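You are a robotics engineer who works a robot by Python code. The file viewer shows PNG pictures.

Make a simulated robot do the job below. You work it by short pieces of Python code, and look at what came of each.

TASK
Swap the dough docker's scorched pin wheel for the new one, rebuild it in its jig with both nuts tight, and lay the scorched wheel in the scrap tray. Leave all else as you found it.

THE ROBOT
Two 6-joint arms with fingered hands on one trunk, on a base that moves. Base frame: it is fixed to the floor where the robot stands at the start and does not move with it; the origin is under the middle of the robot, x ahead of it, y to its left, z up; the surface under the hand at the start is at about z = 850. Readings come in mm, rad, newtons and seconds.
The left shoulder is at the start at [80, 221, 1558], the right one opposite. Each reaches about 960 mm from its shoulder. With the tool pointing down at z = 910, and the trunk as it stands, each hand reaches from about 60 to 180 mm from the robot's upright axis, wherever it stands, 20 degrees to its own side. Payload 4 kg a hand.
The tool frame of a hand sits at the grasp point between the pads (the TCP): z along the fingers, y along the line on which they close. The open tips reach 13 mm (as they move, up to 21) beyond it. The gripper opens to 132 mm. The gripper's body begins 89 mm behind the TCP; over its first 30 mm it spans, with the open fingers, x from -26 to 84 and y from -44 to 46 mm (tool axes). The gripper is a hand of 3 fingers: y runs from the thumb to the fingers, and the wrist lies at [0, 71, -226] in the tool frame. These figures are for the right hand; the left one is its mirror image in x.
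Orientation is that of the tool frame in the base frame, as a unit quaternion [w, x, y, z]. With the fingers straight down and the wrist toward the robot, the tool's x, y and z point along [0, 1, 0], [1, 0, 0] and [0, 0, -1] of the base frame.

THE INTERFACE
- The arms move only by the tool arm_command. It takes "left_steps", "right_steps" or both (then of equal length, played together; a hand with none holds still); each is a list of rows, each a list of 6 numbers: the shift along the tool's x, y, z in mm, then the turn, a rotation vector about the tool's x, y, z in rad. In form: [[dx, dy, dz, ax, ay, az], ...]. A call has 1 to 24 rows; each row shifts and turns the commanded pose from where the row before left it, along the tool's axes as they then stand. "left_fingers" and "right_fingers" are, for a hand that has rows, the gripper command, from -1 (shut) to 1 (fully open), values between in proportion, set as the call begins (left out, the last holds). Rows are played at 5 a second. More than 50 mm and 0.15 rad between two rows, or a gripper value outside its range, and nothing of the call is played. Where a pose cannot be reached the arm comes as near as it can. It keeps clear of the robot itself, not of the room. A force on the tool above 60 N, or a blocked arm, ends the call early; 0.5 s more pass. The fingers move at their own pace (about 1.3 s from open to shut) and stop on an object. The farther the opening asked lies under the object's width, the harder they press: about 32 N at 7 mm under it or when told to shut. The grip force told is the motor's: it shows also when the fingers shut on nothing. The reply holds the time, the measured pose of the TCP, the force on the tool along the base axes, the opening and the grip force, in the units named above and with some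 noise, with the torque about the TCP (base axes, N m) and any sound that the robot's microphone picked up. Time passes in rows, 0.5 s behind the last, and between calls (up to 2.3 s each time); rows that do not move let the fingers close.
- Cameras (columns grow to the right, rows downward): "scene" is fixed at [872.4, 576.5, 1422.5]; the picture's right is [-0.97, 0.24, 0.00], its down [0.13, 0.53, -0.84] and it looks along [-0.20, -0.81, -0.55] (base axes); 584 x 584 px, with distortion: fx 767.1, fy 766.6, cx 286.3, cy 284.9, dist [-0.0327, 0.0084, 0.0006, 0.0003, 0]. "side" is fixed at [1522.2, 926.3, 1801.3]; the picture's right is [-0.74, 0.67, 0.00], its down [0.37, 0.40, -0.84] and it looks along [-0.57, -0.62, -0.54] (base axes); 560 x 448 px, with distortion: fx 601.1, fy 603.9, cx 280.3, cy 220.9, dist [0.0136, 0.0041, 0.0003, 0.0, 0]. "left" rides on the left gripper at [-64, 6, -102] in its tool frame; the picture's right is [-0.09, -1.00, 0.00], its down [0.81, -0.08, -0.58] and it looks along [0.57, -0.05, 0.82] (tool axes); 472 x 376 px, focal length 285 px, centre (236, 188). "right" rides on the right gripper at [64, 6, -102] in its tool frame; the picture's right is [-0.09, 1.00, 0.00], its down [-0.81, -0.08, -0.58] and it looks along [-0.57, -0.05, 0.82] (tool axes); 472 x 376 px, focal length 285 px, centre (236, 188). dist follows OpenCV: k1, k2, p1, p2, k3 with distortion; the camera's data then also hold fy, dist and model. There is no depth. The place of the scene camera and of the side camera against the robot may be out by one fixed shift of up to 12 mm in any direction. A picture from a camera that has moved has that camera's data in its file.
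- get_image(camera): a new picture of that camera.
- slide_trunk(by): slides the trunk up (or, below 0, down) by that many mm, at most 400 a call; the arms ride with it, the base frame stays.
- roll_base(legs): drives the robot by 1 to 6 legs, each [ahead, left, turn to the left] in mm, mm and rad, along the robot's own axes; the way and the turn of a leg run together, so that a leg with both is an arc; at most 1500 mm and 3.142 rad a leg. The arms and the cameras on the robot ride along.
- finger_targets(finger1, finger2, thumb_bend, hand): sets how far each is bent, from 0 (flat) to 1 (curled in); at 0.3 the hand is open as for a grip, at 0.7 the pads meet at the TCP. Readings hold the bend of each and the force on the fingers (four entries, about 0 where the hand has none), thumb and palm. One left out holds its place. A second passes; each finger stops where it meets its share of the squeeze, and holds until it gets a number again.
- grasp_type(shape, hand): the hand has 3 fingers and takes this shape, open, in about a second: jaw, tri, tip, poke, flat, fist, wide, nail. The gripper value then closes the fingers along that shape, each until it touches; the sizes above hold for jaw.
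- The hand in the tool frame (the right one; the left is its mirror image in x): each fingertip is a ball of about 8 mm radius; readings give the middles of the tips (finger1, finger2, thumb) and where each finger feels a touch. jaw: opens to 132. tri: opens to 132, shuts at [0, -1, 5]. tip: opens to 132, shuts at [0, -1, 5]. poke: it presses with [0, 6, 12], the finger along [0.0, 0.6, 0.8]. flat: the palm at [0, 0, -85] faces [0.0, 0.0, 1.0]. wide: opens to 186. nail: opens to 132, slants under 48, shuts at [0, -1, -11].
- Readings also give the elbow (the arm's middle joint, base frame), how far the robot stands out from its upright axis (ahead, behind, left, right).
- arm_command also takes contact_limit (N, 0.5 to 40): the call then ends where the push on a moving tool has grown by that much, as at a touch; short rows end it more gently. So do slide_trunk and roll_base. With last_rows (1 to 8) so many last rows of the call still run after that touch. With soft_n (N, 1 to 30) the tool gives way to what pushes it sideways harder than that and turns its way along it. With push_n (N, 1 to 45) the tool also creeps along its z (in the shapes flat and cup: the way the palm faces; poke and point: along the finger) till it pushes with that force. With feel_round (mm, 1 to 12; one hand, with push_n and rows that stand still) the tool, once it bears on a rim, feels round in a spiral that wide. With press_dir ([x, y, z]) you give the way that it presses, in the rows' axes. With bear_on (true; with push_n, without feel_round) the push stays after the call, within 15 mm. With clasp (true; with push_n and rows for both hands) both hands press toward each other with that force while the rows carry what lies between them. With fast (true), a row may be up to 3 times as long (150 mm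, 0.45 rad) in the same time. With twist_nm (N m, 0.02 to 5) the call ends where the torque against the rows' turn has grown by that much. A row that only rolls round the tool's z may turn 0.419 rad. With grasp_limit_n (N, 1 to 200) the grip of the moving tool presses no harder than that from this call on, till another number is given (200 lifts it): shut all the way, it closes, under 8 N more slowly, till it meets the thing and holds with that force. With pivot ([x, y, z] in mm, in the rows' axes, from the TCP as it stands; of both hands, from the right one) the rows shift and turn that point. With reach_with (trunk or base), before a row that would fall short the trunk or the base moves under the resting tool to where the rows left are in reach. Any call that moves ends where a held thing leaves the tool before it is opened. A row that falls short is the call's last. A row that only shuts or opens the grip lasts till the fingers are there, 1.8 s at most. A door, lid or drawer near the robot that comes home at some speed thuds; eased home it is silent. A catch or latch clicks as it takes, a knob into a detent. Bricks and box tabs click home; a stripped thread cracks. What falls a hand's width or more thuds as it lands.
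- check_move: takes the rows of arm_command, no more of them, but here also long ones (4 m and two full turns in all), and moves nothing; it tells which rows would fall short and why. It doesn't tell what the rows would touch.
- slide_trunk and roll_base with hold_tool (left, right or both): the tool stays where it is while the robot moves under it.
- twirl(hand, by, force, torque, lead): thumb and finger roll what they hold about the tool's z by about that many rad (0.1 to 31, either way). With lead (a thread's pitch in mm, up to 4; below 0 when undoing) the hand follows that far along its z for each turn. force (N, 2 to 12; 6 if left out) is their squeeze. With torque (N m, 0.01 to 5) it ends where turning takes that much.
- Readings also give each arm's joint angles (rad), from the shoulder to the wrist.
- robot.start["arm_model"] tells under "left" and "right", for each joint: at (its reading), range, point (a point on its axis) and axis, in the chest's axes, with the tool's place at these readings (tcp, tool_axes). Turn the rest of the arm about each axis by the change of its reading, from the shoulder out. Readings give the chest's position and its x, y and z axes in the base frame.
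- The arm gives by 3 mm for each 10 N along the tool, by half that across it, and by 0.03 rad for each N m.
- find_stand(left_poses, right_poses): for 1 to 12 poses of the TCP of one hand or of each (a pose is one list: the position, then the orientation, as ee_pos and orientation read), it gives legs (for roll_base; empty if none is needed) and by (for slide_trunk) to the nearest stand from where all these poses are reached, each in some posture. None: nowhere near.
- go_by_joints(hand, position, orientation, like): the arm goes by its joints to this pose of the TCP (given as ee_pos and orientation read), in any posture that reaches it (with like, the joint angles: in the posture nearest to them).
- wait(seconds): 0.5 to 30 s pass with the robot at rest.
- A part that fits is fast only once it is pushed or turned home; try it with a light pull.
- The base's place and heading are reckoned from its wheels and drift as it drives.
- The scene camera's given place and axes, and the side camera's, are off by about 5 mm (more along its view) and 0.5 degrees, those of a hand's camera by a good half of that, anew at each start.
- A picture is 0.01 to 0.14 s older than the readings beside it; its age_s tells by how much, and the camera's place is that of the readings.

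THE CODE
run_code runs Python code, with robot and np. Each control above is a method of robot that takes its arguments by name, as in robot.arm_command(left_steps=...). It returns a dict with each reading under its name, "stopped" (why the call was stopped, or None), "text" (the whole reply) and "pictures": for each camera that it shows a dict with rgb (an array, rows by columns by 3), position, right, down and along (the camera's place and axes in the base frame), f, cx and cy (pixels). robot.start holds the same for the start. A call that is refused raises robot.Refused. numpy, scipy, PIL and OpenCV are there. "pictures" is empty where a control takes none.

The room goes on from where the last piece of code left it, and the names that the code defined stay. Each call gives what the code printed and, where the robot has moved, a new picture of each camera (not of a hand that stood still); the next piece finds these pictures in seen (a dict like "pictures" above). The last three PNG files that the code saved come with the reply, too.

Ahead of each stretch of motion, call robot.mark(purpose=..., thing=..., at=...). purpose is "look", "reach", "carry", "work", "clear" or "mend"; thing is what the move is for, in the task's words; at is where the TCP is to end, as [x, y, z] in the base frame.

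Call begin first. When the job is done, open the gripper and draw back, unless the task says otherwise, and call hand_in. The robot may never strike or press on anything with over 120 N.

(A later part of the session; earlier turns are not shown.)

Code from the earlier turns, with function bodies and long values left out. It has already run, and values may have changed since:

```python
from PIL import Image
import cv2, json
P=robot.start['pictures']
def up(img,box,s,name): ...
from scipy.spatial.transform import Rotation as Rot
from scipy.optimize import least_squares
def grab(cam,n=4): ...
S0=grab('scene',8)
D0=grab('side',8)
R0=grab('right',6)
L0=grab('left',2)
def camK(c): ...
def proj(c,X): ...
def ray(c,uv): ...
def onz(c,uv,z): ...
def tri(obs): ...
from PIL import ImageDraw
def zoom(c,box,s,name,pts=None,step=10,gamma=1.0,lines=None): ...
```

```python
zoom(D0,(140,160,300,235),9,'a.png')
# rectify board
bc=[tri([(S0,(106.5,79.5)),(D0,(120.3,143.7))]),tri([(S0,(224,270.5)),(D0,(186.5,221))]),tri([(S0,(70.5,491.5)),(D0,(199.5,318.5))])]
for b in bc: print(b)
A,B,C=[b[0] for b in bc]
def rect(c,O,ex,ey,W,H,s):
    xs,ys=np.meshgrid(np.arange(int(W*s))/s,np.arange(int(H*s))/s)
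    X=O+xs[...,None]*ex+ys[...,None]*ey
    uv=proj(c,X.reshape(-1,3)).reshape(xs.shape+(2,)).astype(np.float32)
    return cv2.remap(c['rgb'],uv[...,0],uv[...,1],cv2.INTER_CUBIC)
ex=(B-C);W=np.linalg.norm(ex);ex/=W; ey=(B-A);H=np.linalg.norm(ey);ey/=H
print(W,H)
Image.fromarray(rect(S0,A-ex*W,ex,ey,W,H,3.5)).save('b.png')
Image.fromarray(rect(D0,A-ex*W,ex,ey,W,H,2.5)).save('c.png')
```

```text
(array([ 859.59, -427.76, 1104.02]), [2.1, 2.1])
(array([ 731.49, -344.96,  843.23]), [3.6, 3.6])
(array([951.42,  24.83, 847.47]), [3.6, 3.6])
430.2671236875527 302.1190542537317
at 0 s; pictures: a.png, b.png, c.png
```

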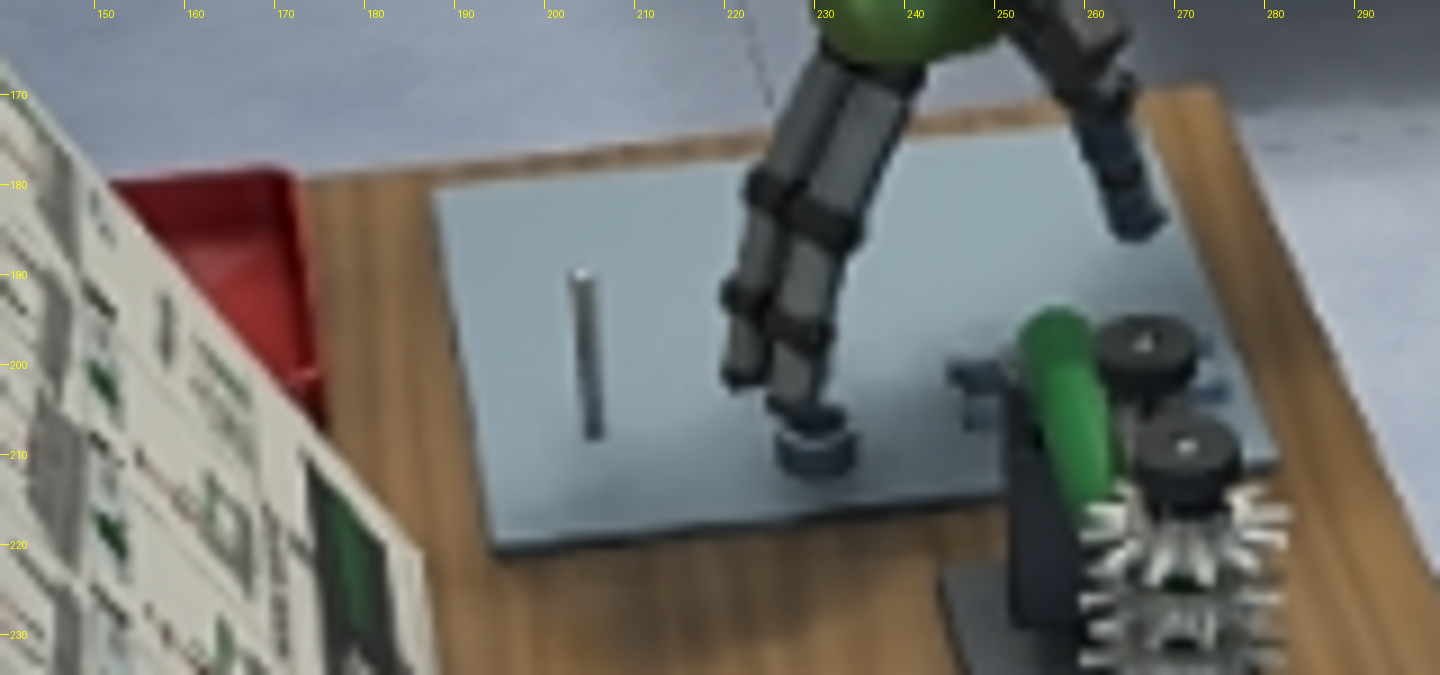

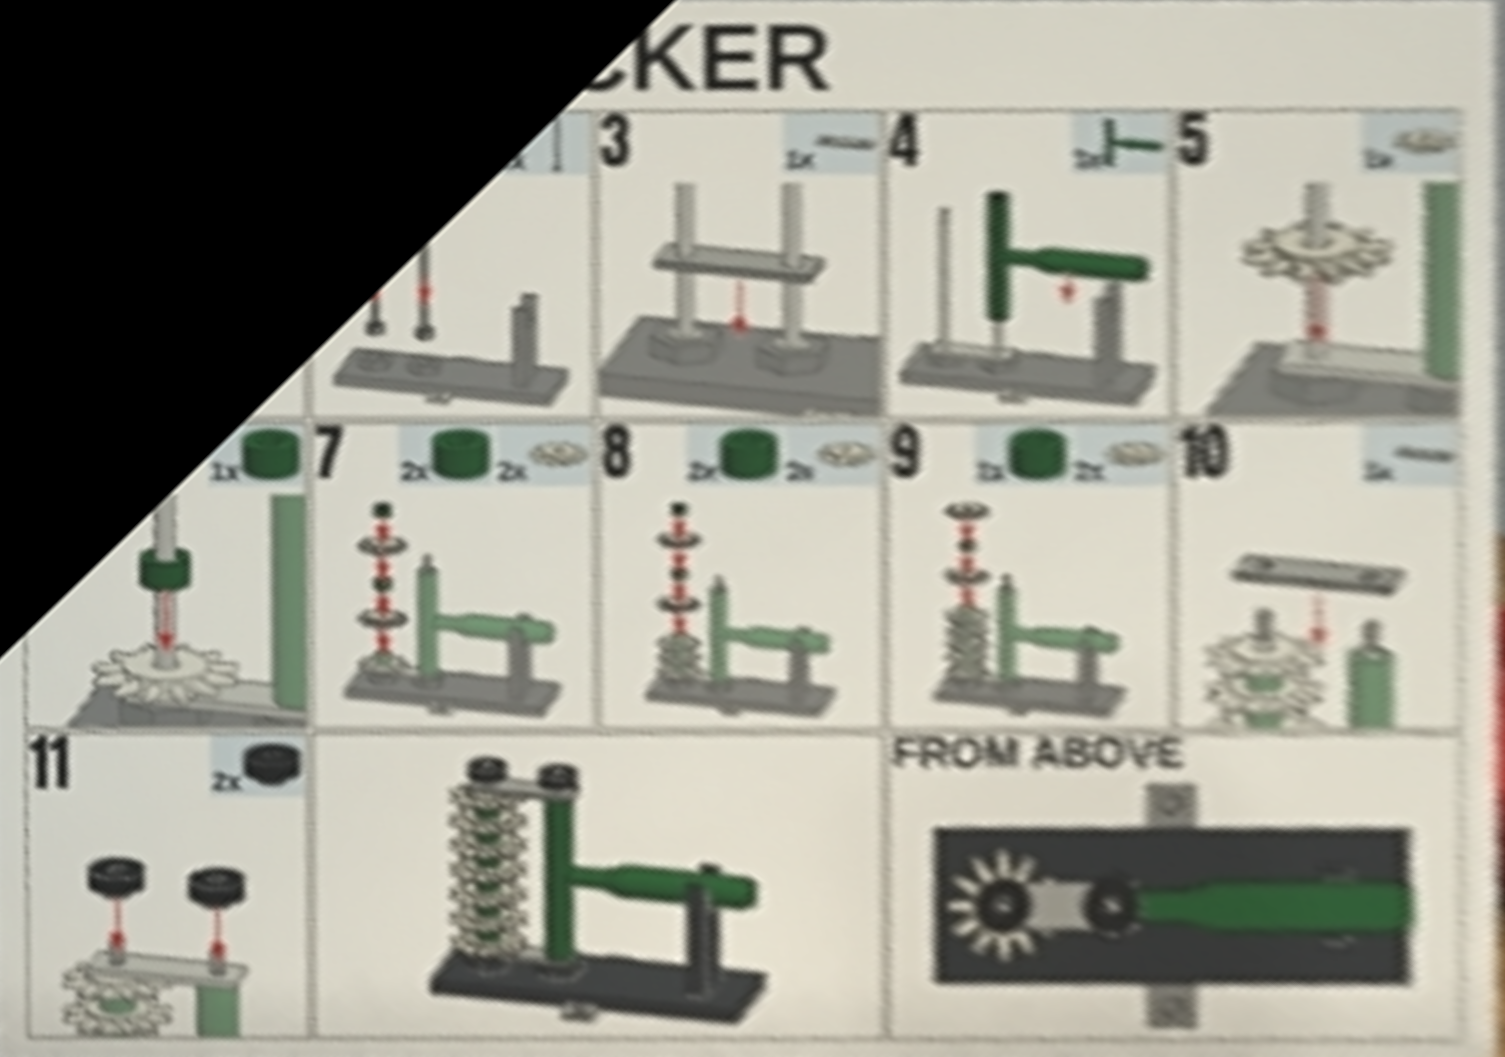

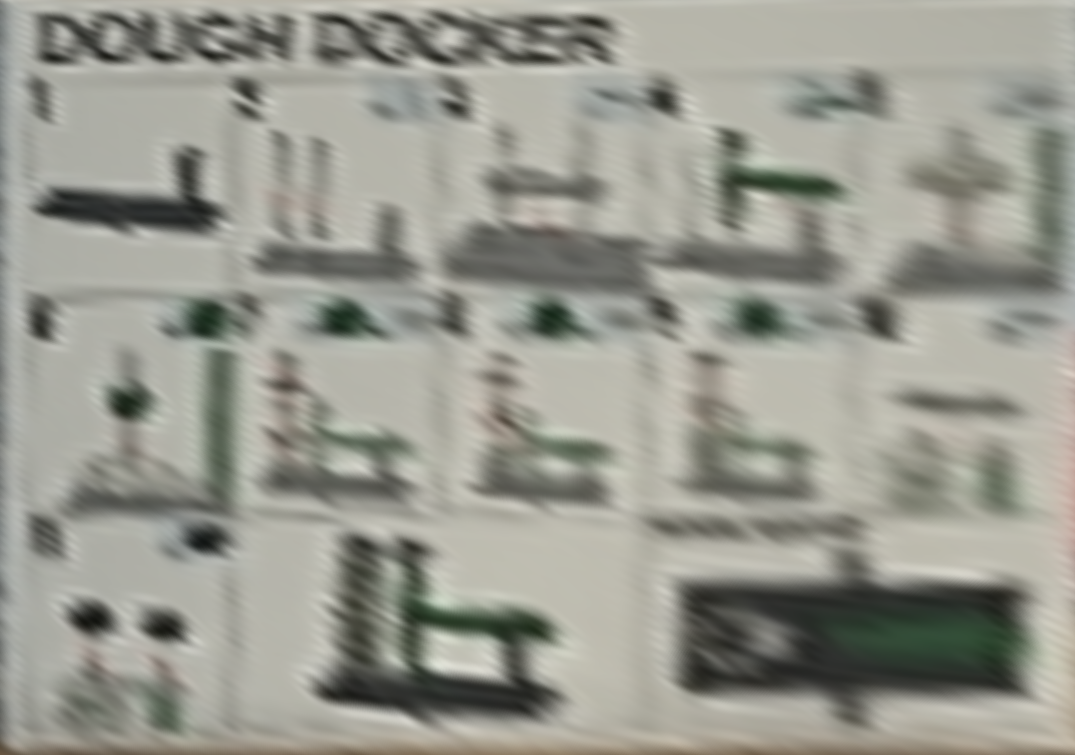

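```python
obs={
'nutA':dict(S=(320.3,285.3),D=(271.3,209.1)),
'nutB':dict(S=(333.4,256.5),D=(266.5,197.6)),
'new':dict(S=(180.3,462.4),D=(235.7,294.2)),
'jigFL':dict(S=(272.2,429.5),D=(258.8,273.5)),
'jigFR':dict(S=(345.5,444),D=(289,269.2)),
'jigBR':dict(S=(385.3,315)),
'jigBL':dict(D=(243.8,223),R=(285.5,69.5)),
'scrR':dict(S=(378.2,377.5),D=(283.8,244.2)),
'matL1':dict(S=(159,437.5),D=(218,290.7)),
'matL2':dict(S=(385.5,488),D=(312.5,278.2)),
'p1':dict(S=(334.3,495.3),D=(297.9,285.6)),
'p2':dict(S=(323,531.2),D=(302.2,297.0)),
'p3':dict(S=(310.3,571),D=(306.8,309.1)),
'w1':dict(S=(227.7,537.6),D=(272.2,310.2)),
'w2':dict(S=(150.7,518),D=(240.3,314.6)),
'pin':dict(S=(278.3,217.7),D=(204,189.7),R=(335,290.3)),
'pinb':dict(S=(278.3,254.8),D=(205.4,207.6),R=(315.3,232.5)),
'matR1':dict(S=(239.8,272.5),D=(194.3,220)),
'matR2':dict(S=(288.5,198.3),D=(187.5,180.5),R=(259.5,335)),
'matR3':dict(D=(281.3,210.2),R=(70,53.5)),
'cup2':dict(S=(330,245.3),R=(233,236.3)),
'cup1':dict(D=(230.2,207.3),R=(264.3,188)),
}
C={'S':S0,'D':D0,'R':R0}
for k,o in obs.items():
    if len(o)>1:
        X,e=tri([(C[c],uv) for c,uv in o.items()]); print(k,X,e)
st=robot.start
def Rq(q): return Rot.from_quat([q[1],q[2],q[3],q[0]]).as_matrix()
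tips={}
for h in('left','right'):
    tips[h]=np.array(st[h+'_ee_pos'])+np.array(st[h+'_fingertips'])@Rq(st[h+'_orientation']).T
    print(h,tips[h],proj(S0,tips[h]),proj(D0,tips[h]))
print(proj(R0,tips['right']))
allt=np.vstack([tips['left'],tips['right']])
zoom(S0,(390,470,480,560),8,'a.png',pts=proj(S0,allt),gamma=.7)
zoom(D0,(320,220,400,295),9,'b.png',pts=proj(D0,allt),gamma=.7)
zoom(S0,(265,190,420,275),8,'c.png',pts=proj(S0,allt),gamma=.7)
```

```text
nutA [ 687.98  -19.64 1016.34] [2.2, 2.2]
nutB [ 658.66  -71.18 1014.64] [2.4, 2.4]
new [842.62  24.13 858.98] [3.2, 3.2]
jigFL [740.84  -8.84 849.36] [3.3, 3.3]
jigFR [672.24  31.36 850.32] [3.5, 3.5]
jigBL [ 632.63 -199.54  866.54] [1.6, 1.6]
scrR [599.25 -68.52 842.75] [2.9, 2.9]
matL1 [859.06 -26.04 848.78] [2.9, 2.9]
matL2 [653.05  98.14 850.27] [3.2, 3.2]
p1 [705.78  99.51 856.06] [3.2, 3.2]
p2 [728.54 138.26 856.98] [3.0, 3.0]
p3 [751.44 177.22 857.97] [2.7, 2.7]
w1 [813.62 124.47 856.95] [2.8, 2.8]
w2 [878.53  85.47 856.73] [2.6, 2.6]
pin [ 658.09 -342.97  919.41] [6.6, 6.6, 3.5]
pinb [ 657.95 -343.34  858.87] [6.2, 6.1, 2.9]
matR1 [ 710.42 -335.76  842.07] [3.5, 3.5]
matR2 [ 597.87 -524.21  853.44] [7.2, 5.2, 4.4]
matR3 [ 509.66 -177.98  868.12] [0.2, 0.2]
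cup2 [ 585.98 -318.48  876.72] [3.2, 3.2]
cup1 [ 616.76 -280.2   874.11] [2.6, 2.6]
left [[673.81 209.3  937.31]
 [673.32 232.5  936.81]
 [524.81 221.1  938.09]] [[416.4  517.61]
 [428.43 541.3 ]
 [591.49 491.83]] [[341.98 275.6 ]
 [349.58 280.33]
 [387.03 252.  ]]
right [[ 674.78 -209.59  937.41]
 [ 674.31 -232.79  937.58]
 [ 525.6  -222.1   938.91]] [[285.91 253.59]
 [281.76 244.22]
 [396.26 233.17]] [[229.34 205.68]
 [224.27 202.32]
 [267.07 185.37]]
[[418.58 130.31]
 [403.49 178.82]
 [ 71.36 186.12]]
at 0 s; pictures: a.png, b.png, c.png
```

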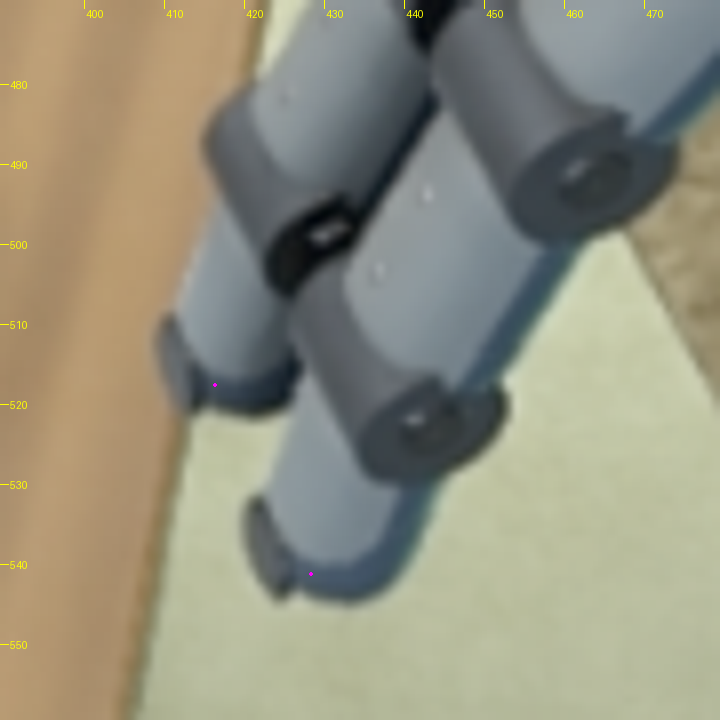

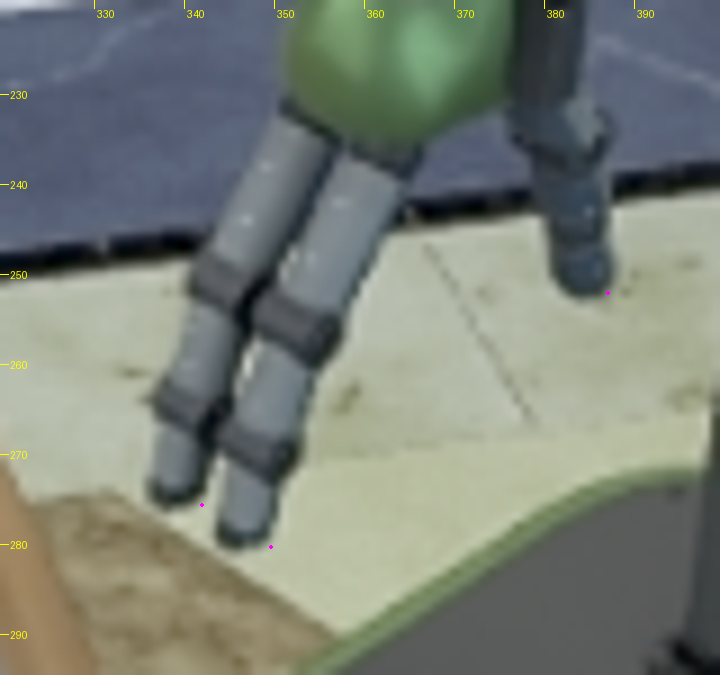

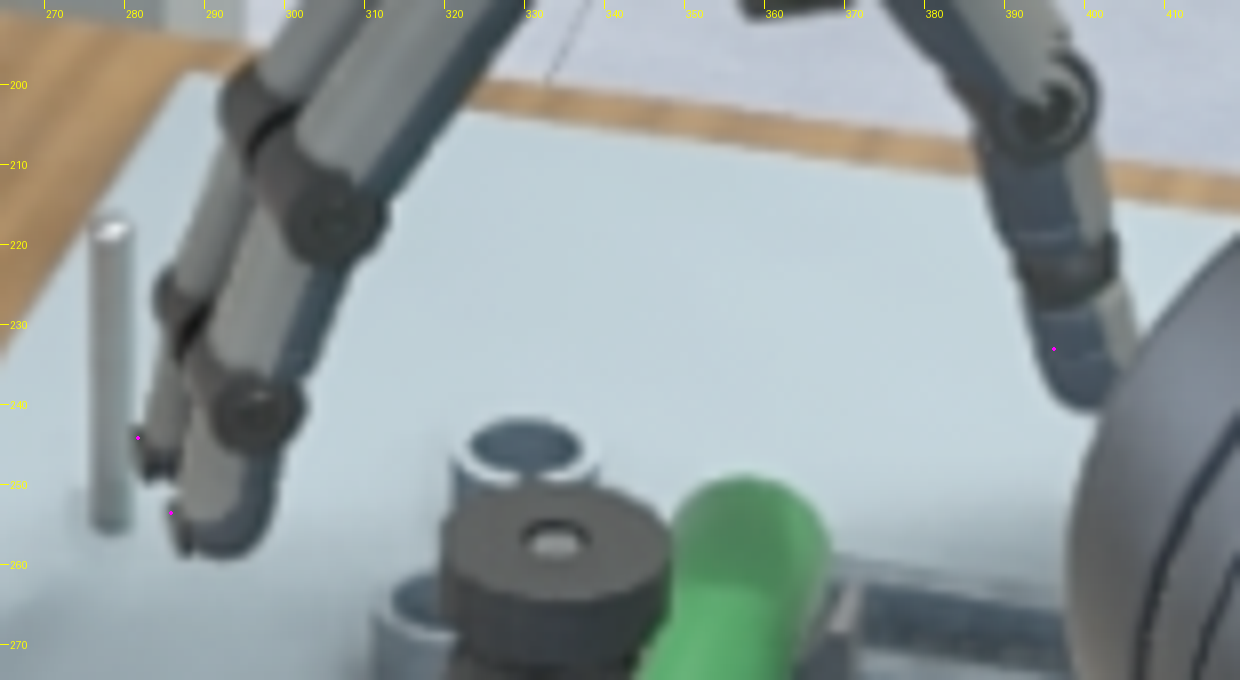

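```python
def adj(c,p):
    K,d,R,pos=camK(c); c2=dict(c); Rn=R@Rot.from_rotvec(p[3:]).as_matrix().T
    c2['position']=pos+p[:3]; c2['right'],c2['down'],c2['along']=Rn; return c2
anch=[('S',tips['left'][0],(419.5,513.2)),('S',tips['left'][1],(431.5,536)),('S',tips['right'][0],(292.2,253.2)),('S',tips['right'][2],(400.5,234.8)),
('D',tips['left'][0],(339,272.8)),('D',tips['left'][1],(346.5,277.3)),('D',tips['left'][2],(384.3,249.4)),('D',tips['right'][1],(222.3,200)),('D',tips['right'][2],(265.5,183.4))]
names=[k for k in obs if len(obs[k])>1]
X0=np.array([tri([(C[c],uv) for c,uv in obs[k].items()])[0] for k in names])
groups=[['matL1','matL2','matR1','matR2','matR3','pinb'],['p1','p2','p3','w1','w2'],['nutA','nutB'],['jigFL','jigFR','jigBL'],['cup1','cup2']]
def res(x):
    cs={'S':adj(S0,x[0:6]),'D':adj(D0,x[6:12]),'R':adj(R0,x[12:18])}
    X=x[18:].reshape(-1,3); r=[]
    for k,P_ in zip(names,X):
        for c,uv in obs[k].items(): r+=list((proj(cs[c],P_)[0]-uv)/(0.5 if c!='R' else 1.0))
    for c,P_,uv in anch: r+=list((proj(cs[c],P_)[0]-uv)/0.8)
    for g in groups:
        z=np.array([X[names.index(k),2] for k in g]); r+=list((z-z.mean())/0.5)
    r+=list(x[0:3]/8)+list(x[3:6]/0.009)+list(x[6:9]/8)+list(x[9:12]/0.009)+list(x[12:15]/2.5)+list(x[15:18]/0.006)
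    return np.array(r)
sol=least_squares(res,np.r_[np.zeros(18),X0.ravel()],x_scale=np.r_[([1]*3+[1e-3]*3)*3,np.ones(X0.size)],loss='soft_l1')
print(sol.cost,sol.x[:18].reshape(3,6)*[1,1,1,57,57,57])
W=dict(zip(names,sol.x[18:].reshape(-1,3)))
for k in names: print(k,W[k])
pS,pD=sol.x[:6].copy(),sol.x[6:12].copy()
S1,D1,R1=adj(S0,pS),adj(D0,pD),adj(R0,sol.x[12:18])
for a,b in [('nutA','nutB'),('matL1','matL2'),('matR1','matR3'),('p3','p1'),('jigFL','jigBL'),('w2','w1')]:
    d=W[a]-W[b]; print(a,b,np.linalg.norm(d),np.degrees(np.arctan2(d[1],d[0])))
for nm,uv in dict(nr=(274,169.3),nl=(361.5,364.5),fl=(102,405),fr=(110,186.5)).items(): print(nm,onz(D1,uv,850))
zoom(D0,(80,150,520,448),3,'a.png',step=20,gamma=.7)
zoom(L0,(0,0,472,376),2,'b.png',step=20)
```

```text
6.6523215404866045 [[ 3.76  9.43  1.85 -0.2   0.07  0.38]
 [ 1.17  9.4   0.01  0.09 -0.    0.05]
 [-0.68  0.93  0.62  0.04  0.05  0.19]]
nutA [ 699.13   -0.4  1026.22]
nutB [ 671.65  -48.83 1026.18]
new [849.74  39.43 866.59]
jigFL [749.88   8.43 859.39]
jigFR [681.56  47.04 859.42]
jigBL [ 631.73 -198.8   859.46]
scrR [611.89 -49.07 855.58]
matL1 [866.4  -10.05 857.07]
matL2 [661.   110.83 857.08]
p1 [713.5  112.98 863.35]
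p2 [735.45 150.72 863.34]
p3 [757.59 188.6  863.35]
w1 [820.01 137.36 863.34]
w2 [884.75  99.12 863.35]
pin [ 660.72 -340.3   918.54]
pinb [ 660.48 -341.94  857.08]
matR1 [ 723.77 -308.17  857.03]
matR2 [ 602.78 -514.97  857.02]
matR3 [ 502.21 -178.67  857.08]
cup2 [ 587.36 -327.72  870.38]
cup1 [ 615.39 -279.02  870.28]
nutA nutB 55.681215954070325 60.42650347616
matL1 matL2 238.32727034187496 -30.478022059284392
matR1 matR3 256.6272723723357 -30.3061626747653
p3 p1 87.54107091145347 59.75690248067909
jigFL jigBL 238.54437908579965 60.31091824715709
w2 w1 75.18965638188686 -30.56757973638377
nr [ 338.82 -393.65  850.  ]
nl [783.83 382.03 850.  ]
fl [1243.33  107.66  850.  ]
fr [ 801.8  -658.26  850.  ]
at 0 s; pictures: a.png, b.png
```

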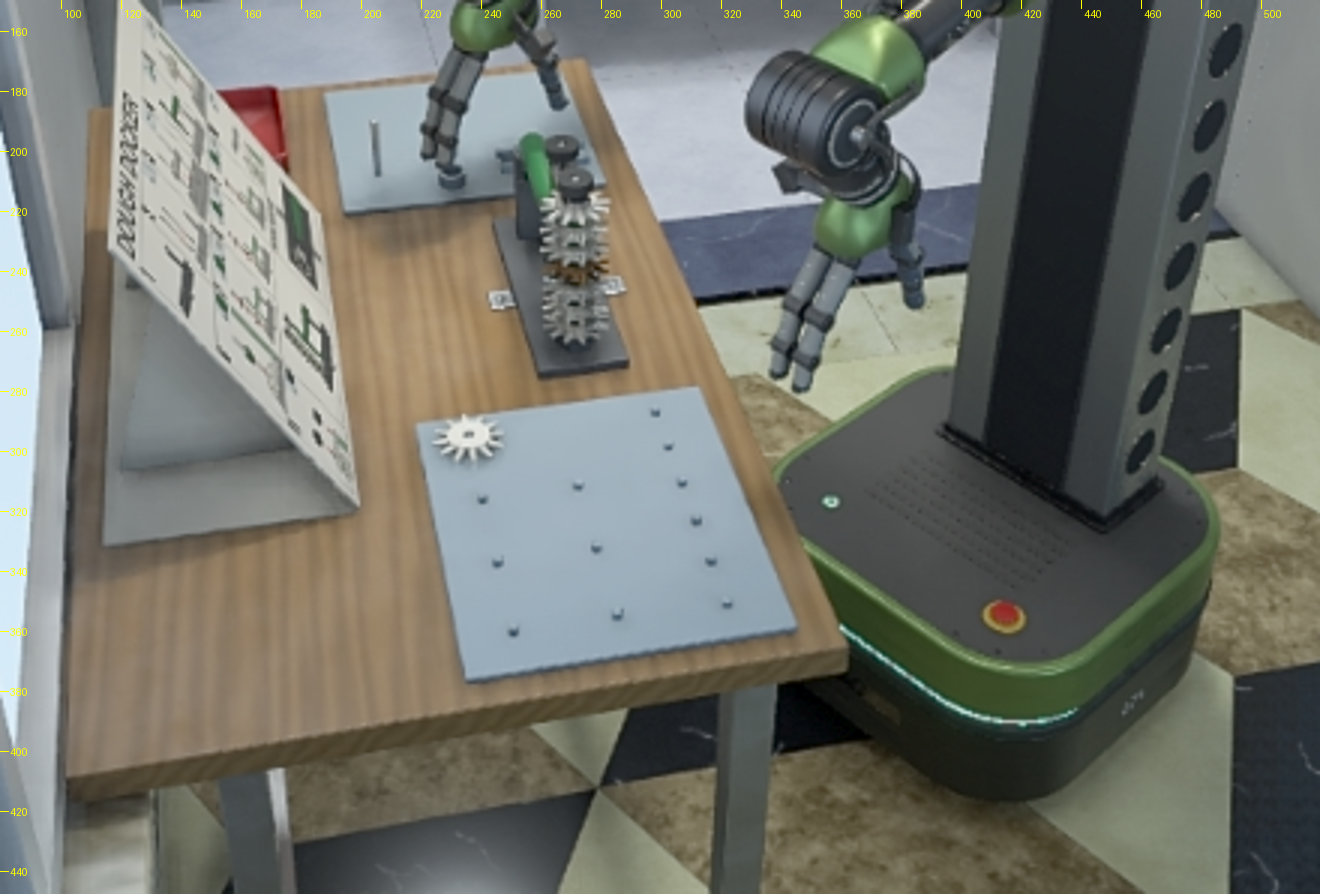

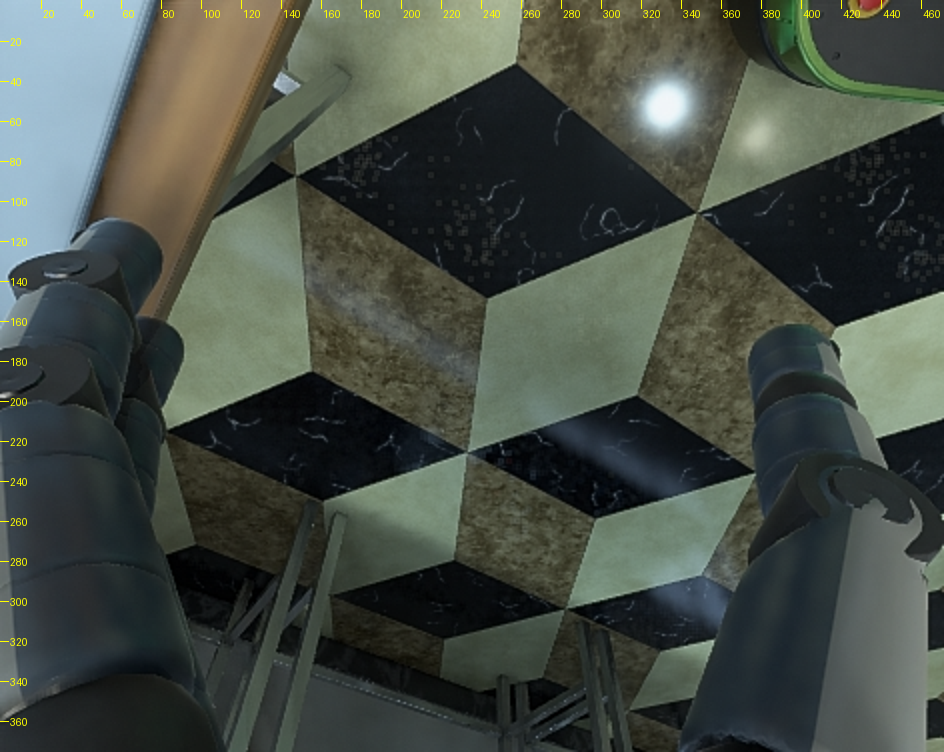

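```python
AM=robot.start['arm_model']
def fk(h,q,full=False):
    m=AM[h]; R=np.eye(3); t=np.zeros(3); pts=[]
    for i in range(7):
        a=np.array(m['axis'][i],float); p=np.array(m['point'][i],float)
        pts.append(R@p+t)
        if np.linalg.norm(a)<.5: continue
        Ri=Rot.from_rotvec(a/np.linalg.norm(a)*(q[i]-m['at'][i])).as_matrix()
        t=R@(p-Ri@p)+t; R=R@Ri
    Rt=R@np.array(m['tool_axes']).T
    if full: return R@np.array(m['tcp'])+t,Rt,np.array(pts)
    return R@np.array(m['tcp'])+t,Rt
def Rdown(yaw):
    # yaw (deg): direction of tool y in base frame
    a=np.radians(yaw); y=np.array([np.cos(a),np.sin(a),0]); z=np.array([0,0,-1.]); return np.column_stack([np.cross(y,z),y,z])
IDX=[0,1,3,4,5,6]
def ik(h,p,R,stand=(0,0,0,0),q0=None):
    bx,by,th,dz=stand
    Rb=Rot.from_euler('z',th,degrees=True).as_matrix()
    pc=Rb.T@(np.array(p,float)-[bx,by,0])-np.array([5.4,0,1557.6+dz]); Rc=Rb.T@R
    m=AM[h]
    q=np.array(m['at'] if q0 is None else q0,float)
    def f(x):
        qq=q.copy(); qq[IDX]=x; a,b=fk(h,qq)
        return np.r_[(a-pc)/300,Rot.from_matrix(b@Rc.T).as_rotvec()]
    s=least_squares(f,q[IDX],method='lm'); q[IDX]=s.x
    q[4:]=(q[4:]+np.pi)%(2*np.pi)-np.pi
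    rg=np.array(m['range']); mar=np.minimum(q-rg[:,0],rg[:,1]-q)[IDX]
    return q,mar.min() if s.cost<1e-8 else -9
for h in('left','right'):
  print(h)
  q=None
  for yaw in range(0,361,20):
    q,m=ik(h,(700,0,1020),Rdown(yaw),(100,0,0,-50),q); print(yaw,q,round(m,2))
```

```text
left
0 [-0.36  0.76  0.    0.86  0.3  -2.27  0.48] -0.26
20 [-0.32  0.71  0.    0.95  0.51 -2.18  0.86] -0.18
40 [-0.3   0.64  0.    1.07  0.65 -2.05  1.21] -0.04
60 [-0.28  0.57  0.    1.2   0.72 -1.88  1.52] 0.12
80 [-0.28  0.5   0.    1.32  0.7  -1.7   1.81] 0.31
100 [-0.29  0.43  0.    1.43  0.61 -1.52  2.11] 0.49
120 [-0.32  0.38  0.    1.51  0.45 -1.36  2.44] 0.56
140 [-0.36  0.34  0.    1.56  0.23 -1.25  2.81] 0.2
160 [-0.41  0.33  0.    1.58 -0.04 -1.22 -3.08] -0.08
180 [-0.46  0.35  0.    1.55 -0.3  -1.27 -2.69] 0.31
200 [-0.5   0.39  0.    1.49 -0.51 -1.4  -2.33] 0.61
220 [-0.52  0.45  0.    1.4  -0.65 -1.57 -2.02] 0.44
240 [-0.53  0.52  0.    1.29 -0.71 -1.76 -1.72] 0.25
260 [-0.52  0.59  0.    1.16 -0.7  -1.94 -1.43] 0.07
280 [-0.5   0.67  0.    1.04 -0.62 -2.09 -1.11] -0.09
300 [-0.47  0.73  0.    0.92 -0.45 -2.22 -0.75] -0.21
320 [-0.43  0.77  0.    0.84 -0.22 -2.29 -0.35] -0.28
340 [-0.4   0.78  0.    0.82  0.04 -2.31  0.06] -0.3
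360 [-0.36  0.76  0.    0.86  0.3  -2.27  0.48] -0.26
right
0 [-0.36  0.76  0.    0.86  0.3  -2.27  0.48] -0.26
20 [-0.4   0.78  0.    0.82  0.04 -2.31  0.06] -0.3
40 [-0.43  0.77  0.    0.84 -0.22 -2.29 -0.35] -0.28
60 [-0.47  0.73  0.    0.92 -0.45 -2.22 -0.75] -0.21
80 [-0.5   0.67  0.    1.04 -0.62 -2.09 -1.11] -0.09
100 [-0.52  0.59  0.    1.16 -0.7  -1.94 -1.43] 0.07
120 [-0.53  0.52  0.    1.29 -0.71 -1.76 -1.72] 0.25
140 [-0.52  0.45  0.    1.4  -0.65 -1.57 -2.02] 0.44
160 [-0.5   0.39  0.    1.49 -0.51 -1.4  -2.33] 0.61
180 [-0.46  0.35  0.    1.55 -0.3  -1.27 -2.69] 0.31
200 [-0.41  0.33  0.    1.58 -0.04 -1.22 -3.08] -0.08
220 [-0.36  0.34  0.    1.56  0.23 -1.25  2.81] 0.2
240 [-0.32  0.38  0.    1.51  0.45 -1.36  2.44] 0.56
260 [-0.29  0.43  0.    1.43  0.61 -1.52  2.11] 0.49
280 [-0.28  0.5   0.    1.32  0.7  -1.7   1.81] 0.31
300 [-0.28  0.57  0.    1.2   0.72 -1.88  1.52] 0.12
320 [-0.3   0.64  0.    1.07  0.65 -2.05  1.21] -0.04
340 [-0.32  0.71  0.    0.95  0.51 -2.18  0.86] -0.18
360 [-0.36  0.76  0.    0.86  0.3  -2.27  0.48] -0.26
at 0 s; pictures: none, as the robot has not moved
```

```python
nv=np.array([np.cos(np.radians(-30)),np.sin(np.radians(-30)),0]); uv_=np.array([-nv[1],nv[0],0])
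A0=np.array([699.5,0,0.])
def nu(X): X=np.array(X)-A0; return np.array([X@nv,X@uv_,X[2]])
def T(n,u,z): return A0+n*nv+u*uv_+[0,0,z]
t1=tri([(S1,(255,186.5)),(R1,(306,357)),(D1,(171,178.7))]); t2=tri([(S1,(226.5,226.5)),(R1,(385,291)),(D1,(174,201))])
print(t1,t2,nu(t1[0]),nu(t2[0]), nu(onz(S1,(192,178),t1[0][2])))
for k in names: print(k,nu(W[k]))
for p in [(70.5,118),(199.5,165),(196,173),(70,125),(65,153),(185.5,194),(182,203)]: print('rail',nu(onz(R1,p,866)))
for b in [(106.5,79.5),(224,270.5),(70.5,491.5)]: pass
for a,b in [((106.5,79.5),(120.3,143.7)),((224,270.5),(186.5,221)),((70.5,491.5),(199.5,318.5))]: print('board',nu(tri([(S1,a),(D1,b)])[0]))
poses=[T(0,0,1090),T(0,0,955),T(0,-55,1020),W['new'],T(-44,105,862),T(-44,192,862),T(36,180,862),T(-50,-270,870),T(70,-280,870),T(230,-430,870),T(200,-430,1000)]
qs0=ik('right',T(0,0,1000),Rdown(150),(100,0,0,-50),[-.5,.4,0,1.45,-.6,-1.5,-2.2])[0]
for stand in [(180,0,0,-150),(180,0,0,-220),(150,50,15,-150),(170,50,15,-150),(190,70,10,-150),(200,50,10,-100),(200,50,10,-150),(220,80,10,-100),(200,30,15,-100),(230,30,15,-50)]:
    out=[];
    for p in poses:
        q,m=ik('right',p,Rdown(150),stand,qs0); out.append((round(m,2),round(q[3],1)))
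    print(stand,' '.join('%.2f/%.1f'%o for o in out))
```

```text
(array([ 656.69, -525.29,  879.78]), [0.4, 1.0, 0.9]) (array([ 725.58, -404.96,  878.41]), [1.1, 0.7, 0.9]) [ 225.57 -476.32  879.78] [ 225.07 -337.67  878.41] [ 335.74 -477.81  879.78]
nutA [  -0.12   -0.53 1026.22]
nutB [   0.3   -56.21 1026.18]
new [110.4  109.27 866.59]
jigFL [ 39.41  32.49 859.39]
jigFR [-39.05  31.77 859.42]
jigBL [  40.71 -206.05  859.46]
scrR [-51.33 -86.3  855.58]
matL1 [149.56  74.74 857.07]
matL2 [-88.76  76.73 857.08]
p1 [-44.36 104.84 863.35]
p2 [-44.23 148.5  863.34]
p3 [-43.99 192.38 863.35]
w1 [ 35.69 179.21 863.34]
w2 [110.87 178.46 863.35]
pin [ 136.56 -314.1   918.54]
pinb [ 137.18 -315.64  857.08]
matR1 [ 175.1  -254.75  857.03]
matR2 [ 173.73 -494.34  857.02]
matR3 [ -81.52 -253.38  857.08]
cup2 [  66.75 -339.88  870.38]
cup1 [  66.67 -283.69  870.28]
rail [ -73.02 -290.46  866.  ]
rail [  16.24 -288.25  866.  ]
rail [  16.31 -295.77  866.  ]
rail [ -72.76 -295.68  866.  ]
rail [ -73.54 -319.15  866.  ]
rail [  15.58 -317.38  866.  ]
rail [  15.97 -327.02  866.  ]
board [ 347.76 -260.12 1113.8 ]
board [ 197.96 -253.68  857.3 ]
board [203.51 163.38 854.69]
(180, 0, 0, -150) 0.05/1.9 0.33/1.8 0.17/2.0 0.79/0.9 0.53/1.2 0.66/0.7 0.49/0.5 0.30/2.3 0.32/2.1 -0.09/1.7 -0.10/2.0
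(180, 0, 0, -220) -0.08/2.0 0.18/1.9 0.02/2.1 0.62/1.1 0.38/1.4 0.50/1.0 0.62/0.9 0.12/2.4 0.25/2.2 -0.10/1.8 -0.11/2.1
(150, 50, 15, -150) 0.03/2.2 0.35/2.0 0.20/2.2 0.74/1.2 0.51/1.5 0.57/1.2 0.68/1.1 0.24/2.3 0.04/2.1 0.10/1.6 0.05/1.9
(170, 50, 15, -150) 0.00/2.2 0.33/2.0 0.18/2.3 0.70/1.3 0.48/1.6 0.53/1.3 0.64/1.2 0.22/2.3 0.02/2.1 0.13/1.7 0.07/2.0
(190, 70, 10, -150) 0.00/2.2 0.34/2.1 0.19/2.3 0.70/1.3 0.48/1.6 0.52/1.3 0.64/1.2 0.16/2.3 -0.02/2.1 0.15/1.6 0.09/2.0
(200, 50, 10, -100) 0.10/2.2 0.43/2.0 0.30/2.2 0.80/1.2 0.57/1.5 0.63/1.1 0.74/1.0 0.35/2.2 0.06/2.0 0.16/1.6 0.10/2.0
(200, 50, 10, -150) -0.02/2.2 0.31/2.1 0.16/2.3 0.68/1.3 0.46/1.6 0.51/1.3 0.62/1.2 0.20/2.4 0.04/2.2 0.13/1.7 0.07/2.1
(220, 80, 10, -100) 0.10/2.3 0.45/2.0 0.27/2.3 0.78/1.3 0.56/1.6 0.59/1.3 0.71/1.2 0.04/2.2 -0.10/2.0 0.25/1.5 0.18/1.9
(200, 30, 15, -100) 0.07/2.2 0.41/2.0 0.27/2.2 0.77/1.2 0.54/1.5 0.60/1.1 0.71/1.1 0.33/2.2 0.07/2.1 0.17/1.6 0.11/2.0
(230, 30, 15, -50) 0.17/2.2 0.50/1.9 0.35/2.2 0.85/1.2 0.61/1.4 0.67/1.0 0.78/1.0 0.40/2.1 0.04/2.0 0.27/1.5 -0.68/2.0
at 0 s; pictures: none, as the robot has not moved
```

```python
r=robot.get_image(camera='right'); print([k for k in r]); print(r['text'])
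ps=[robot.get_image(camera='right')['pictures']['right'] for i in range(4)]
for p in ps: print(p['position'],p['right'])
poses=[(T(0,0,1070),150),(T(0,0,1070),165),(T(0,-55,1030),120),(T(0,-55,1030),180),(W['new']+[0,0,8],165),(T(-44,192,875),165),(T(36,179,875),165),(T(110,179,875),165),(T(36,250,875),165),(T(-40,-306,880),150),(T(67,-312,885),150),(T(275,-410,875),110),(T(240,-410,1000),110)]
for S_,dz in [((274,-170),-100),((260,-215),-140),((290,-200),-100),((310,-200),-100),((320,-190),-70),((300,-180),-80)]:
    th=18; b=np.array(S_)-(Rot.from_euler('z',th,degrees=True).as_matrix()@[80,-221,0])[:2]
    stand=(b[0],b[1],th,dz); out=[]
    for p,y in poses:
        q,m=ik('right',p,Rdown(y),stand,qs0); out.append((round(m,2),round(q[3],1)))
    print(np.round(stand),' '.join('%.2f/%.1f'%o for o in out))
```

```text
['stopped', 'text', 'taken', 'pictures']
taken
[ 606.4 -156.1 1044.3] [ 1.   -0.09 -0.  ]
[ 606.4 -156.1 1044.3] [ 1.   -0.09 -0.  ]
[ 606.4 -156.1 1044.3] [ 1.   -0.09 -0.  ]
[ 606.4 -156.1 1044.3] [ 1.   -0.09 -0.  ]
[ 130.   15.   18. -100.] 0.19/2.0 0.29/2.1 0.02/2.0 0.15/2.2 0.69/1.0 0.82/1.0 0.86/0.9 0.52/0.6 -9.00/0.2 0.22/2.2 0.05/2.0 0.65/1.3 0.47/1.7
[ 116.  -30.   18. -140.] 0.11/1.9 0.20/2.0 -0.07/1.9 0.19/2.1 0.73/1.0 0.79/0.9 0.74/0.8 -9.00/0.2 -9.00/0.2 0.27/2.3 0.20/2.1 0.67/1.4 0.41/1.8
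[ 146.  -15.   18. -100.] 0.16/2.0 0.26/2.1 -0.02/2.0 0.22/2.2 0.75/1.0 0.81/0.9 0.82/0.9 0.51/0.5 -9.00/0.2 0.34/2.2 0.15/2.1 0.67/1.4 0.49/1.8
[ 166.  -15.   18. -100.] 0.13/2.1 0.24/2.1 -0.05/2.0 0.24/2.2 0.75/1.1 0.77/1.0 0.87/1.0 0.70/0.7 -9.00/0.2 0.32/2.2 0.13/2.1 0.64/1.5 0.47/1.9
[176.  -5.  18. -70.] 0.19/2.1 0.31/2.1 0.01/2.0 0.26/2.2 0.78/1.1 0.82/1.0 0.89/0.9 0.65/0.7 -9.00/0.2 0.36/2.2 0.08/2.0 0.65/1.4 0.47/1.8
[156.   5.  18. -80.] 0.20/2.0 0.31/2.1 0.03/2.0 0.21/2.2 0.75/1.1 0.83/1.0 0.87/0.9 0.59/0.6 -9.00/0.2 0.28/2.2 0.06/2.0 0.65/1.3 0.47/1.8
at 0 s; pictures: none, as the robot has not moved
```

```python
zoom(L0,(60,0,220,130),6,'a.png',gamma=.7)
zoom(D0,(220,0,460,170),5,'b.png',gamma=.7)
print(onz(L0,(171,38),0), (onz(L0,(171,38),0))@nv,(onz(L0,(171,38),0))@uv_)
stand=(170,-5,18,-75)
# hand pose before the drive so that it ends above the nuts
Rb=Rot.from_euler('z',18,degrees=True).as_matrix()
goal=T(0,-56,1100)
pre=Rb.T@(goal-[170,-5,0])+[0,0,75]; print(pre)
qg,m=ik('right',pre,Rdown(132),(0,0,0,0),qs0); print(qg,m)
q0=np.array(robot.start['right_joint angles'])
for s in np.linspace(0,1,11):
    p,R=fk('right',q0+(qg-q0)*s); p=p+[5.4,0,1557.6]
    tp=p+np.array([[12,74,5],[-12,74,5],[0,-75,4]])@R.T
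    print(round(s,1),p,np.degrees(np.arccos(-R[2,2])).round(0),[nu(t).round() for t in tp])
```

```text
[806.09 311.92   0.  ] 542.1310888256944 673.1787954967083
[ 463.51 -196.34 1175.  ]
[-0.23  0.09  0.    2.25 -0.63 -1.89 -2.42] 0.11817985078354631
code10:15: RuntimeWarning: invalid value encountered in arccos
  print(round(s,1),p,np.degrees(np.arccos(-R[2,2])).round(0),[nu(t).round() for t in tp])
0.0 [ 598.13 -220.9   945.44] nan [array([  81., -195.,  941.]), array([  93., -215.,  941.]), array([ -42., -279.,  941.])]
0.1 [ 616.22 -201.94  957.92] 8.0 [array([  75., -157.,  963.]), array([  91., -175.,  961.]), array([ -26., -267.,  945.])]
0.2 [ 625.27 -183.63  975.39] 14.0 [array([  58., -129.,  988.]), array([  78., -141.,  986.]), array([ -13., -256.,  955.])]
0.3 [ 625.35 -167.57  996.22] 18.0 [array([  32., -111., 1015.]), array([  55., -118., 1013.]), array([  -4., -248.,  969.])]
0.4 [ 617.17 -155.19 1019.06] 21.0 [array([  -0., -104., 1041.]), array([  24., -106., 1040.]), array([   1., -244.,  989.])]
0.5 [ 601.9  -147.66 1042.98] 22.0 [array([ -35., -109., 1065.]), array([ -12., -105., 1066.]), array([   2., -244., 1012.])]
0.6 [ 580.92 -145.74 1067.51] 20.0 [array([ -71., -126., 1087.]), array([ -49., -116., 1089.]), array([  -0., -248., 1038.])]
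0.7 [ 555.59 -149.82 1092.6 ] 17.0 [array([-104., -152., 1108.]), array([ -85., -138., 1110.]), array([  -5., -257., 1068.])]
0.8 [ 527.09 -159.89 1118.55] 13.0 [array([-134., -187., 1127.]), array([-118., -169., 1130.]), array([ -13., -270., 1100.])]
0.9 [ 496.25 -175.6  1145.85] 7.0 [array([-159., -229., 1148.]), array([-148., -208., 1149.]), array([ -23., -288., 1134.])]
1.0 [ 463.51 -196.34 1175.  ] nan [array([-180., -277., 1170.]), array([-173., -254., 1170.]), array([ -35., -311., 1171.])]
at 0 s; pictures: a.png, b.png
```

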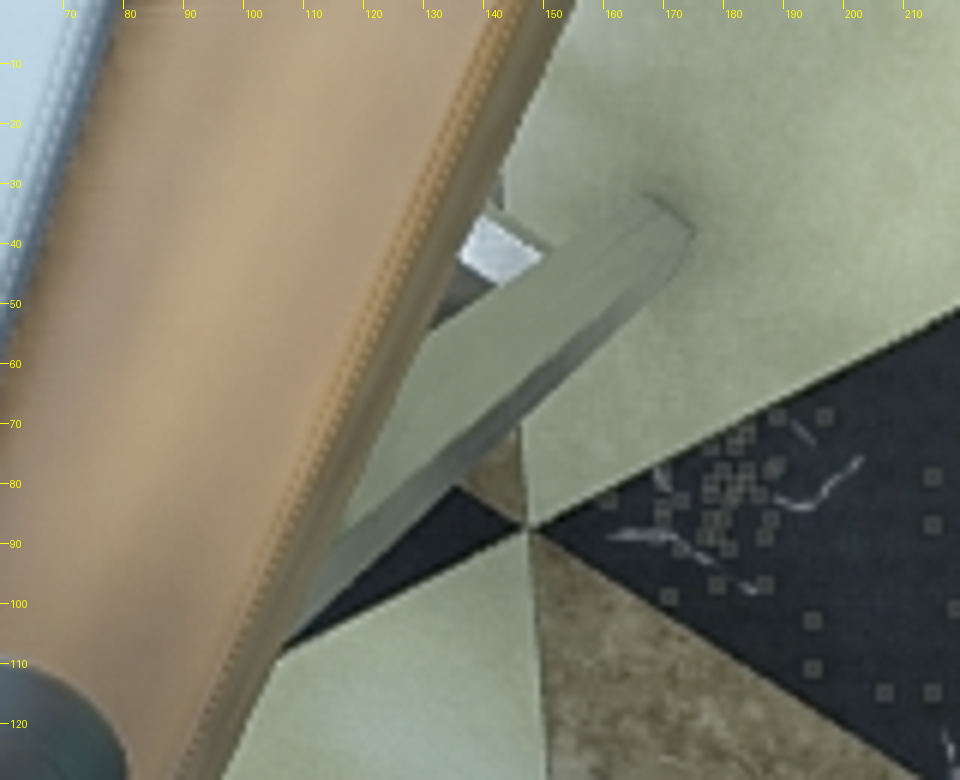

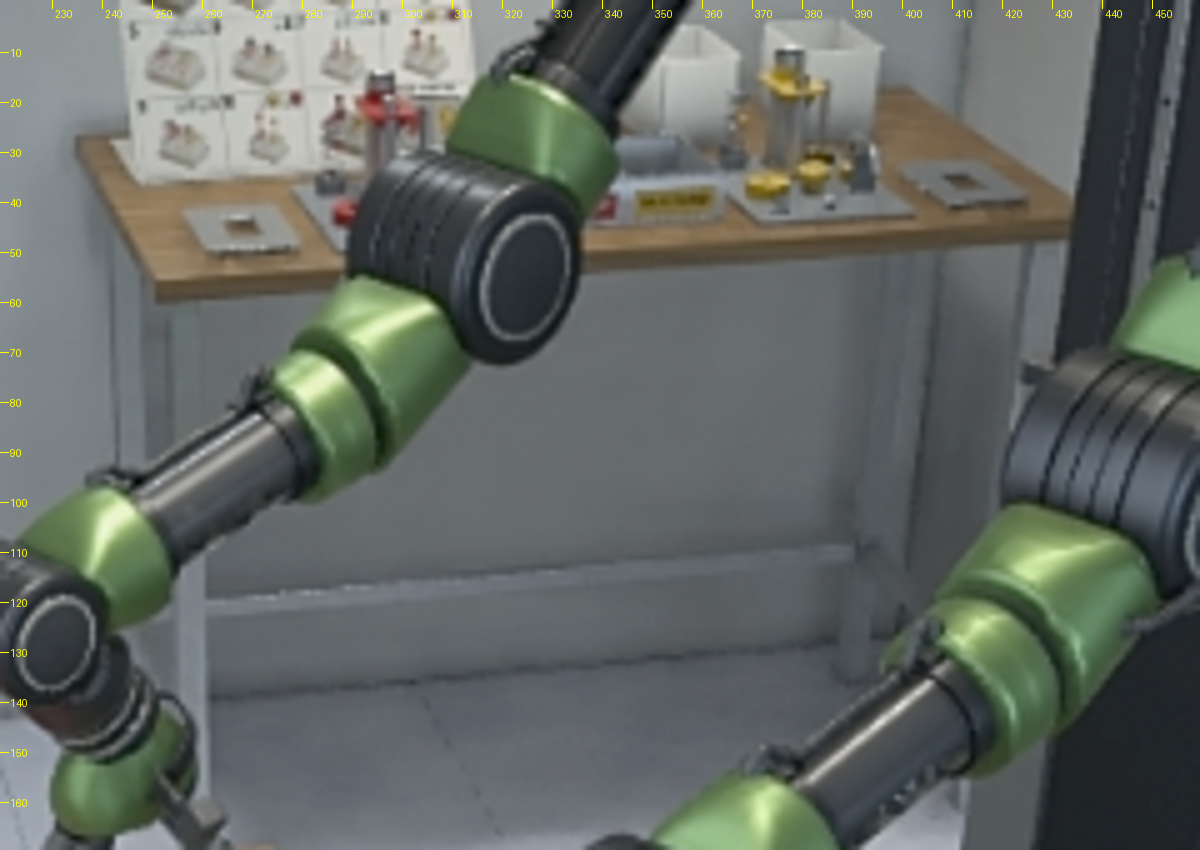

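```python
last=dict(robot.start)
LOG=[]
def upd(r,show=True):
    global last
    last=r; LOG.append({k:v for k,v in r.items() if k!='pictures'})
    if show:
        p,R=pose()
        print('t',r['time_s'],'nu',nu(p),'yaw %.1f tilt %s'%(np.degrees(np.arctan2(R[1,1],R[0,1])),np.degrees([R[:,2]@nv,R[:,2]@uv_]).round(1)),'F',r['right_ft_force'],'T',r['right_torque'],'w',r['right_width'],'g',r['right_finger_force'],'stop:',r['stopped'])
    return r
def pose(r=None):
    r=r or last; return np.array(r['right_ee_pos'],float),Rq(r['right_orientation'])
def torows(ps,start):
    p,R=start; rows=[]
    for p2,R2 in ps:
        rows.append([float(x) for x in np.r_[R.T@(p2-p),Rot.from_matrix(R.T@R2).as_rotvec()]]); p,R=p2,R2
    return rows
p0,Ra=pose()
N=22; ps=[]; q=q0.copy()
for i in range(1,N+1):
    s=i/N
    so=np.interp(s,[0,.1,.2,.9,1],[0,.04,.13,.93,1])
    _,R=fk('right',q0+(qg-q0)*so)
    R=Rot.from_matrix(R).as_matrix()
    if i==N: R=Rdown(132)
    z=p0[2]+(pre[2]-p0[2])*(1-(1-s)**1.7)
    xy=p0[:2]+(pre[:2]-p0[:2])*(3*s*s-2*s**3)
    p=np.r_[xy,z]; ps.append((p,R))
    q,m=ik('right',p,R,(0,0,0,0),q)
    tp=p+np.array([[12,74,5],[0,-75,4]])@R.T
    print(i,p.round(),round(m,2),q,[nu(t).round() for t in tp])
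rows=torows(ps,(p0,Ra)); print(np.linalg.norm(np.array(rows)[:,3:],axis=1).max())
print(robot.check_move(right_steps=rows)['text'])
```

```text
1 [ 600. -222.  960.] -0.08 [ 0.    0.63  0.    0.78 -0.02 -2.09 -0.05] [array([  81., -192.,  957.]), array([ -39., -282.,  954.])]
2 [ 598. -221.  977.] -0.15 [ 0.    0.58  0.    0.92 -0.03 -2.15 -0.11] [array([  76., -190.,  976.]), array([ -39., -285.,  970.])]
3 [ 594. -220.  994.] -0.2 [ 0.01  0.53  0.    1.06 -0.07 -2.2  -0.22] [array([  68., -187.,  996.]), array([ -39., -291.,  983.])]
4 [ 589. -219. 1010.] -0.23 [ 0.01  0.48  0.    1.2  -0.11 -2.24 -0.34] [array([  58., -185., 1016.]), array([ -39., -297.,  996.])]
5 [ 583. -218. 1025.] -0.25 [ 0.01  0.43  0.    1.32 -0.15 -2.25 -0.49] [array([  45., -183., 1035.]), array([ -38., -304., 1007.])]
6 [ 576. -217. 1040.] -0.25 [ 0.02  0.39  0.    1.43 -0.2  -2.26 -0.64] [array([  29., -182., 1054.]), array([ -37., -311., 1018.])]
7 [ 568. -216. 1054.] -0.24 [ 0.02  0.35  0.    1.53 -0.24 -2.25 -0.8 ] [array([  12., -182., 1071.]), array([ -36., -317., 1029.])]
8 [ 559. -214. 1067.] -0.23 [ 0.02  0.32  0.    1.61 -0.27 -2.24 -0.95] [array([  -5., -183., 1087.]), array([ -35., -322., 1040.])]
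9 [ 551. -212. 1080.] -0.22 [ 0.02  0.29  0.    1.69 -0.31 -2.22 -1.09] [array([ -23., -186., 1101.]), array([ -34., -327., 1050.])]
10 [ 541. -211. 1092.] -0.2 [ 0.02  0.27  0.    1.77 -0.34 -2.21 -1.23] [array([ -42., -191., 1115.]), array([ -33., -330., 1061.])]
11 [ 532. -209. 1103.] -0.18 [ 0.01  0.25  0.    1.84 -0.36 -2.19 -1.36] [array([ -60., -196., 1126.]), array([ -33., -333., 1072.])]
12 [ 523. -207. 1114.] -0.16 [ 0.    0.23  0.    1.9  -0.39 -2.16 -1.49] [array([ -78., -202., 1136.]), array([ -33., -334., 1083.])]
13 [ 514. -206. 1124.] -0.13 [-0.01  0.21  0.    1.96 -0.41 -2.14 -1.62] [array([ -95., -209., 1145.]), array([ -33., -335., 1094.])]
14 [ 505. -204. 1133.] -0.11 [-0.03  0.19  0.    2.01 -0.43 -2.11 -1.73] [array([-112., -217., 1152.]), array([ -33., -335., 1105.])]
15 [ 496. -202. 1142.] -0.08 [-0.04  0.17  0.    2.06 -0.46 -2.09 -1.85] [array([-127., -225., 1158.]), array([ -33., -334., 1116.])]
16 [ 489. -201. 1149.] -0.05 [-0.07  0.16  0.    2.1  -0.48 -2.06 -1.95] [array([-140., -234., 1163.]), array([ -33., -332., 1126.])]
17 [ 482. -200. 1156.] -0.02 [-0.09  0.15  0.    2.14 -0.5  -2.03 -2.05] [array([-152., -242., 1166.]), array([ -34., -329., 1136.])]
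18 [ 475. -199. 1162.] 0.01 [-0.12  0.13  0.    2.18 -0.53 -2.   -2.15] [array([-162., -251., 1168.]), array([ -34., -326., 1146.])]
19 [ 470. -198. 1167.] 0.04 [-0.15  0.12  0.    2.21 -0.56 -1.97 -2.24] [array([-170., -259., 1170.]), array([ -35., -322., 1155.])]
20 [ 467. -197. 1171.] 0.07 [-0.18  0.11  0.    2.23 -0.59 -1.94 -2.32] [array([-176., -267., 1170.]), array([ -35., -318., 1162.])]
21 [ 464. -196. 1174.] 0.09 [-0.2   0.1   0.    2.24 -0.61 -1.91 -2.38] [array([-179., -272., 1171.]), array([ -36., -315., 1167.])]
22 [ 464. -196. 1175.] 0.12 [-0.23  0.09  0.    2.25 -0.63 -1.89 -2.42] [array([-180., -277., 1170.]), array([ -35., -311., 1171.])]
0.13575239375949044
right hand would fall short: row 1, 2, 3, 4, 5, 6, 7, 8, 9, 10, 11, 12, 13, 15, 18, 19, 20, 21, 22 (row 1: joint 5 at its end (1 is at the shoulder); short by 17.0 mm and 0.052 rad; another posture of the arm reaches the last pose; with reach_with the robot looks for a place from which the rows are in reach)
right fingertips at the last pose, as now bent (base frame): [[403.0, -148.0, 1171.0], [421.0, -132.0, 1171.0], [511.0, -251.0, 1172.0]]
at 0 s; pictures: scene, side
```

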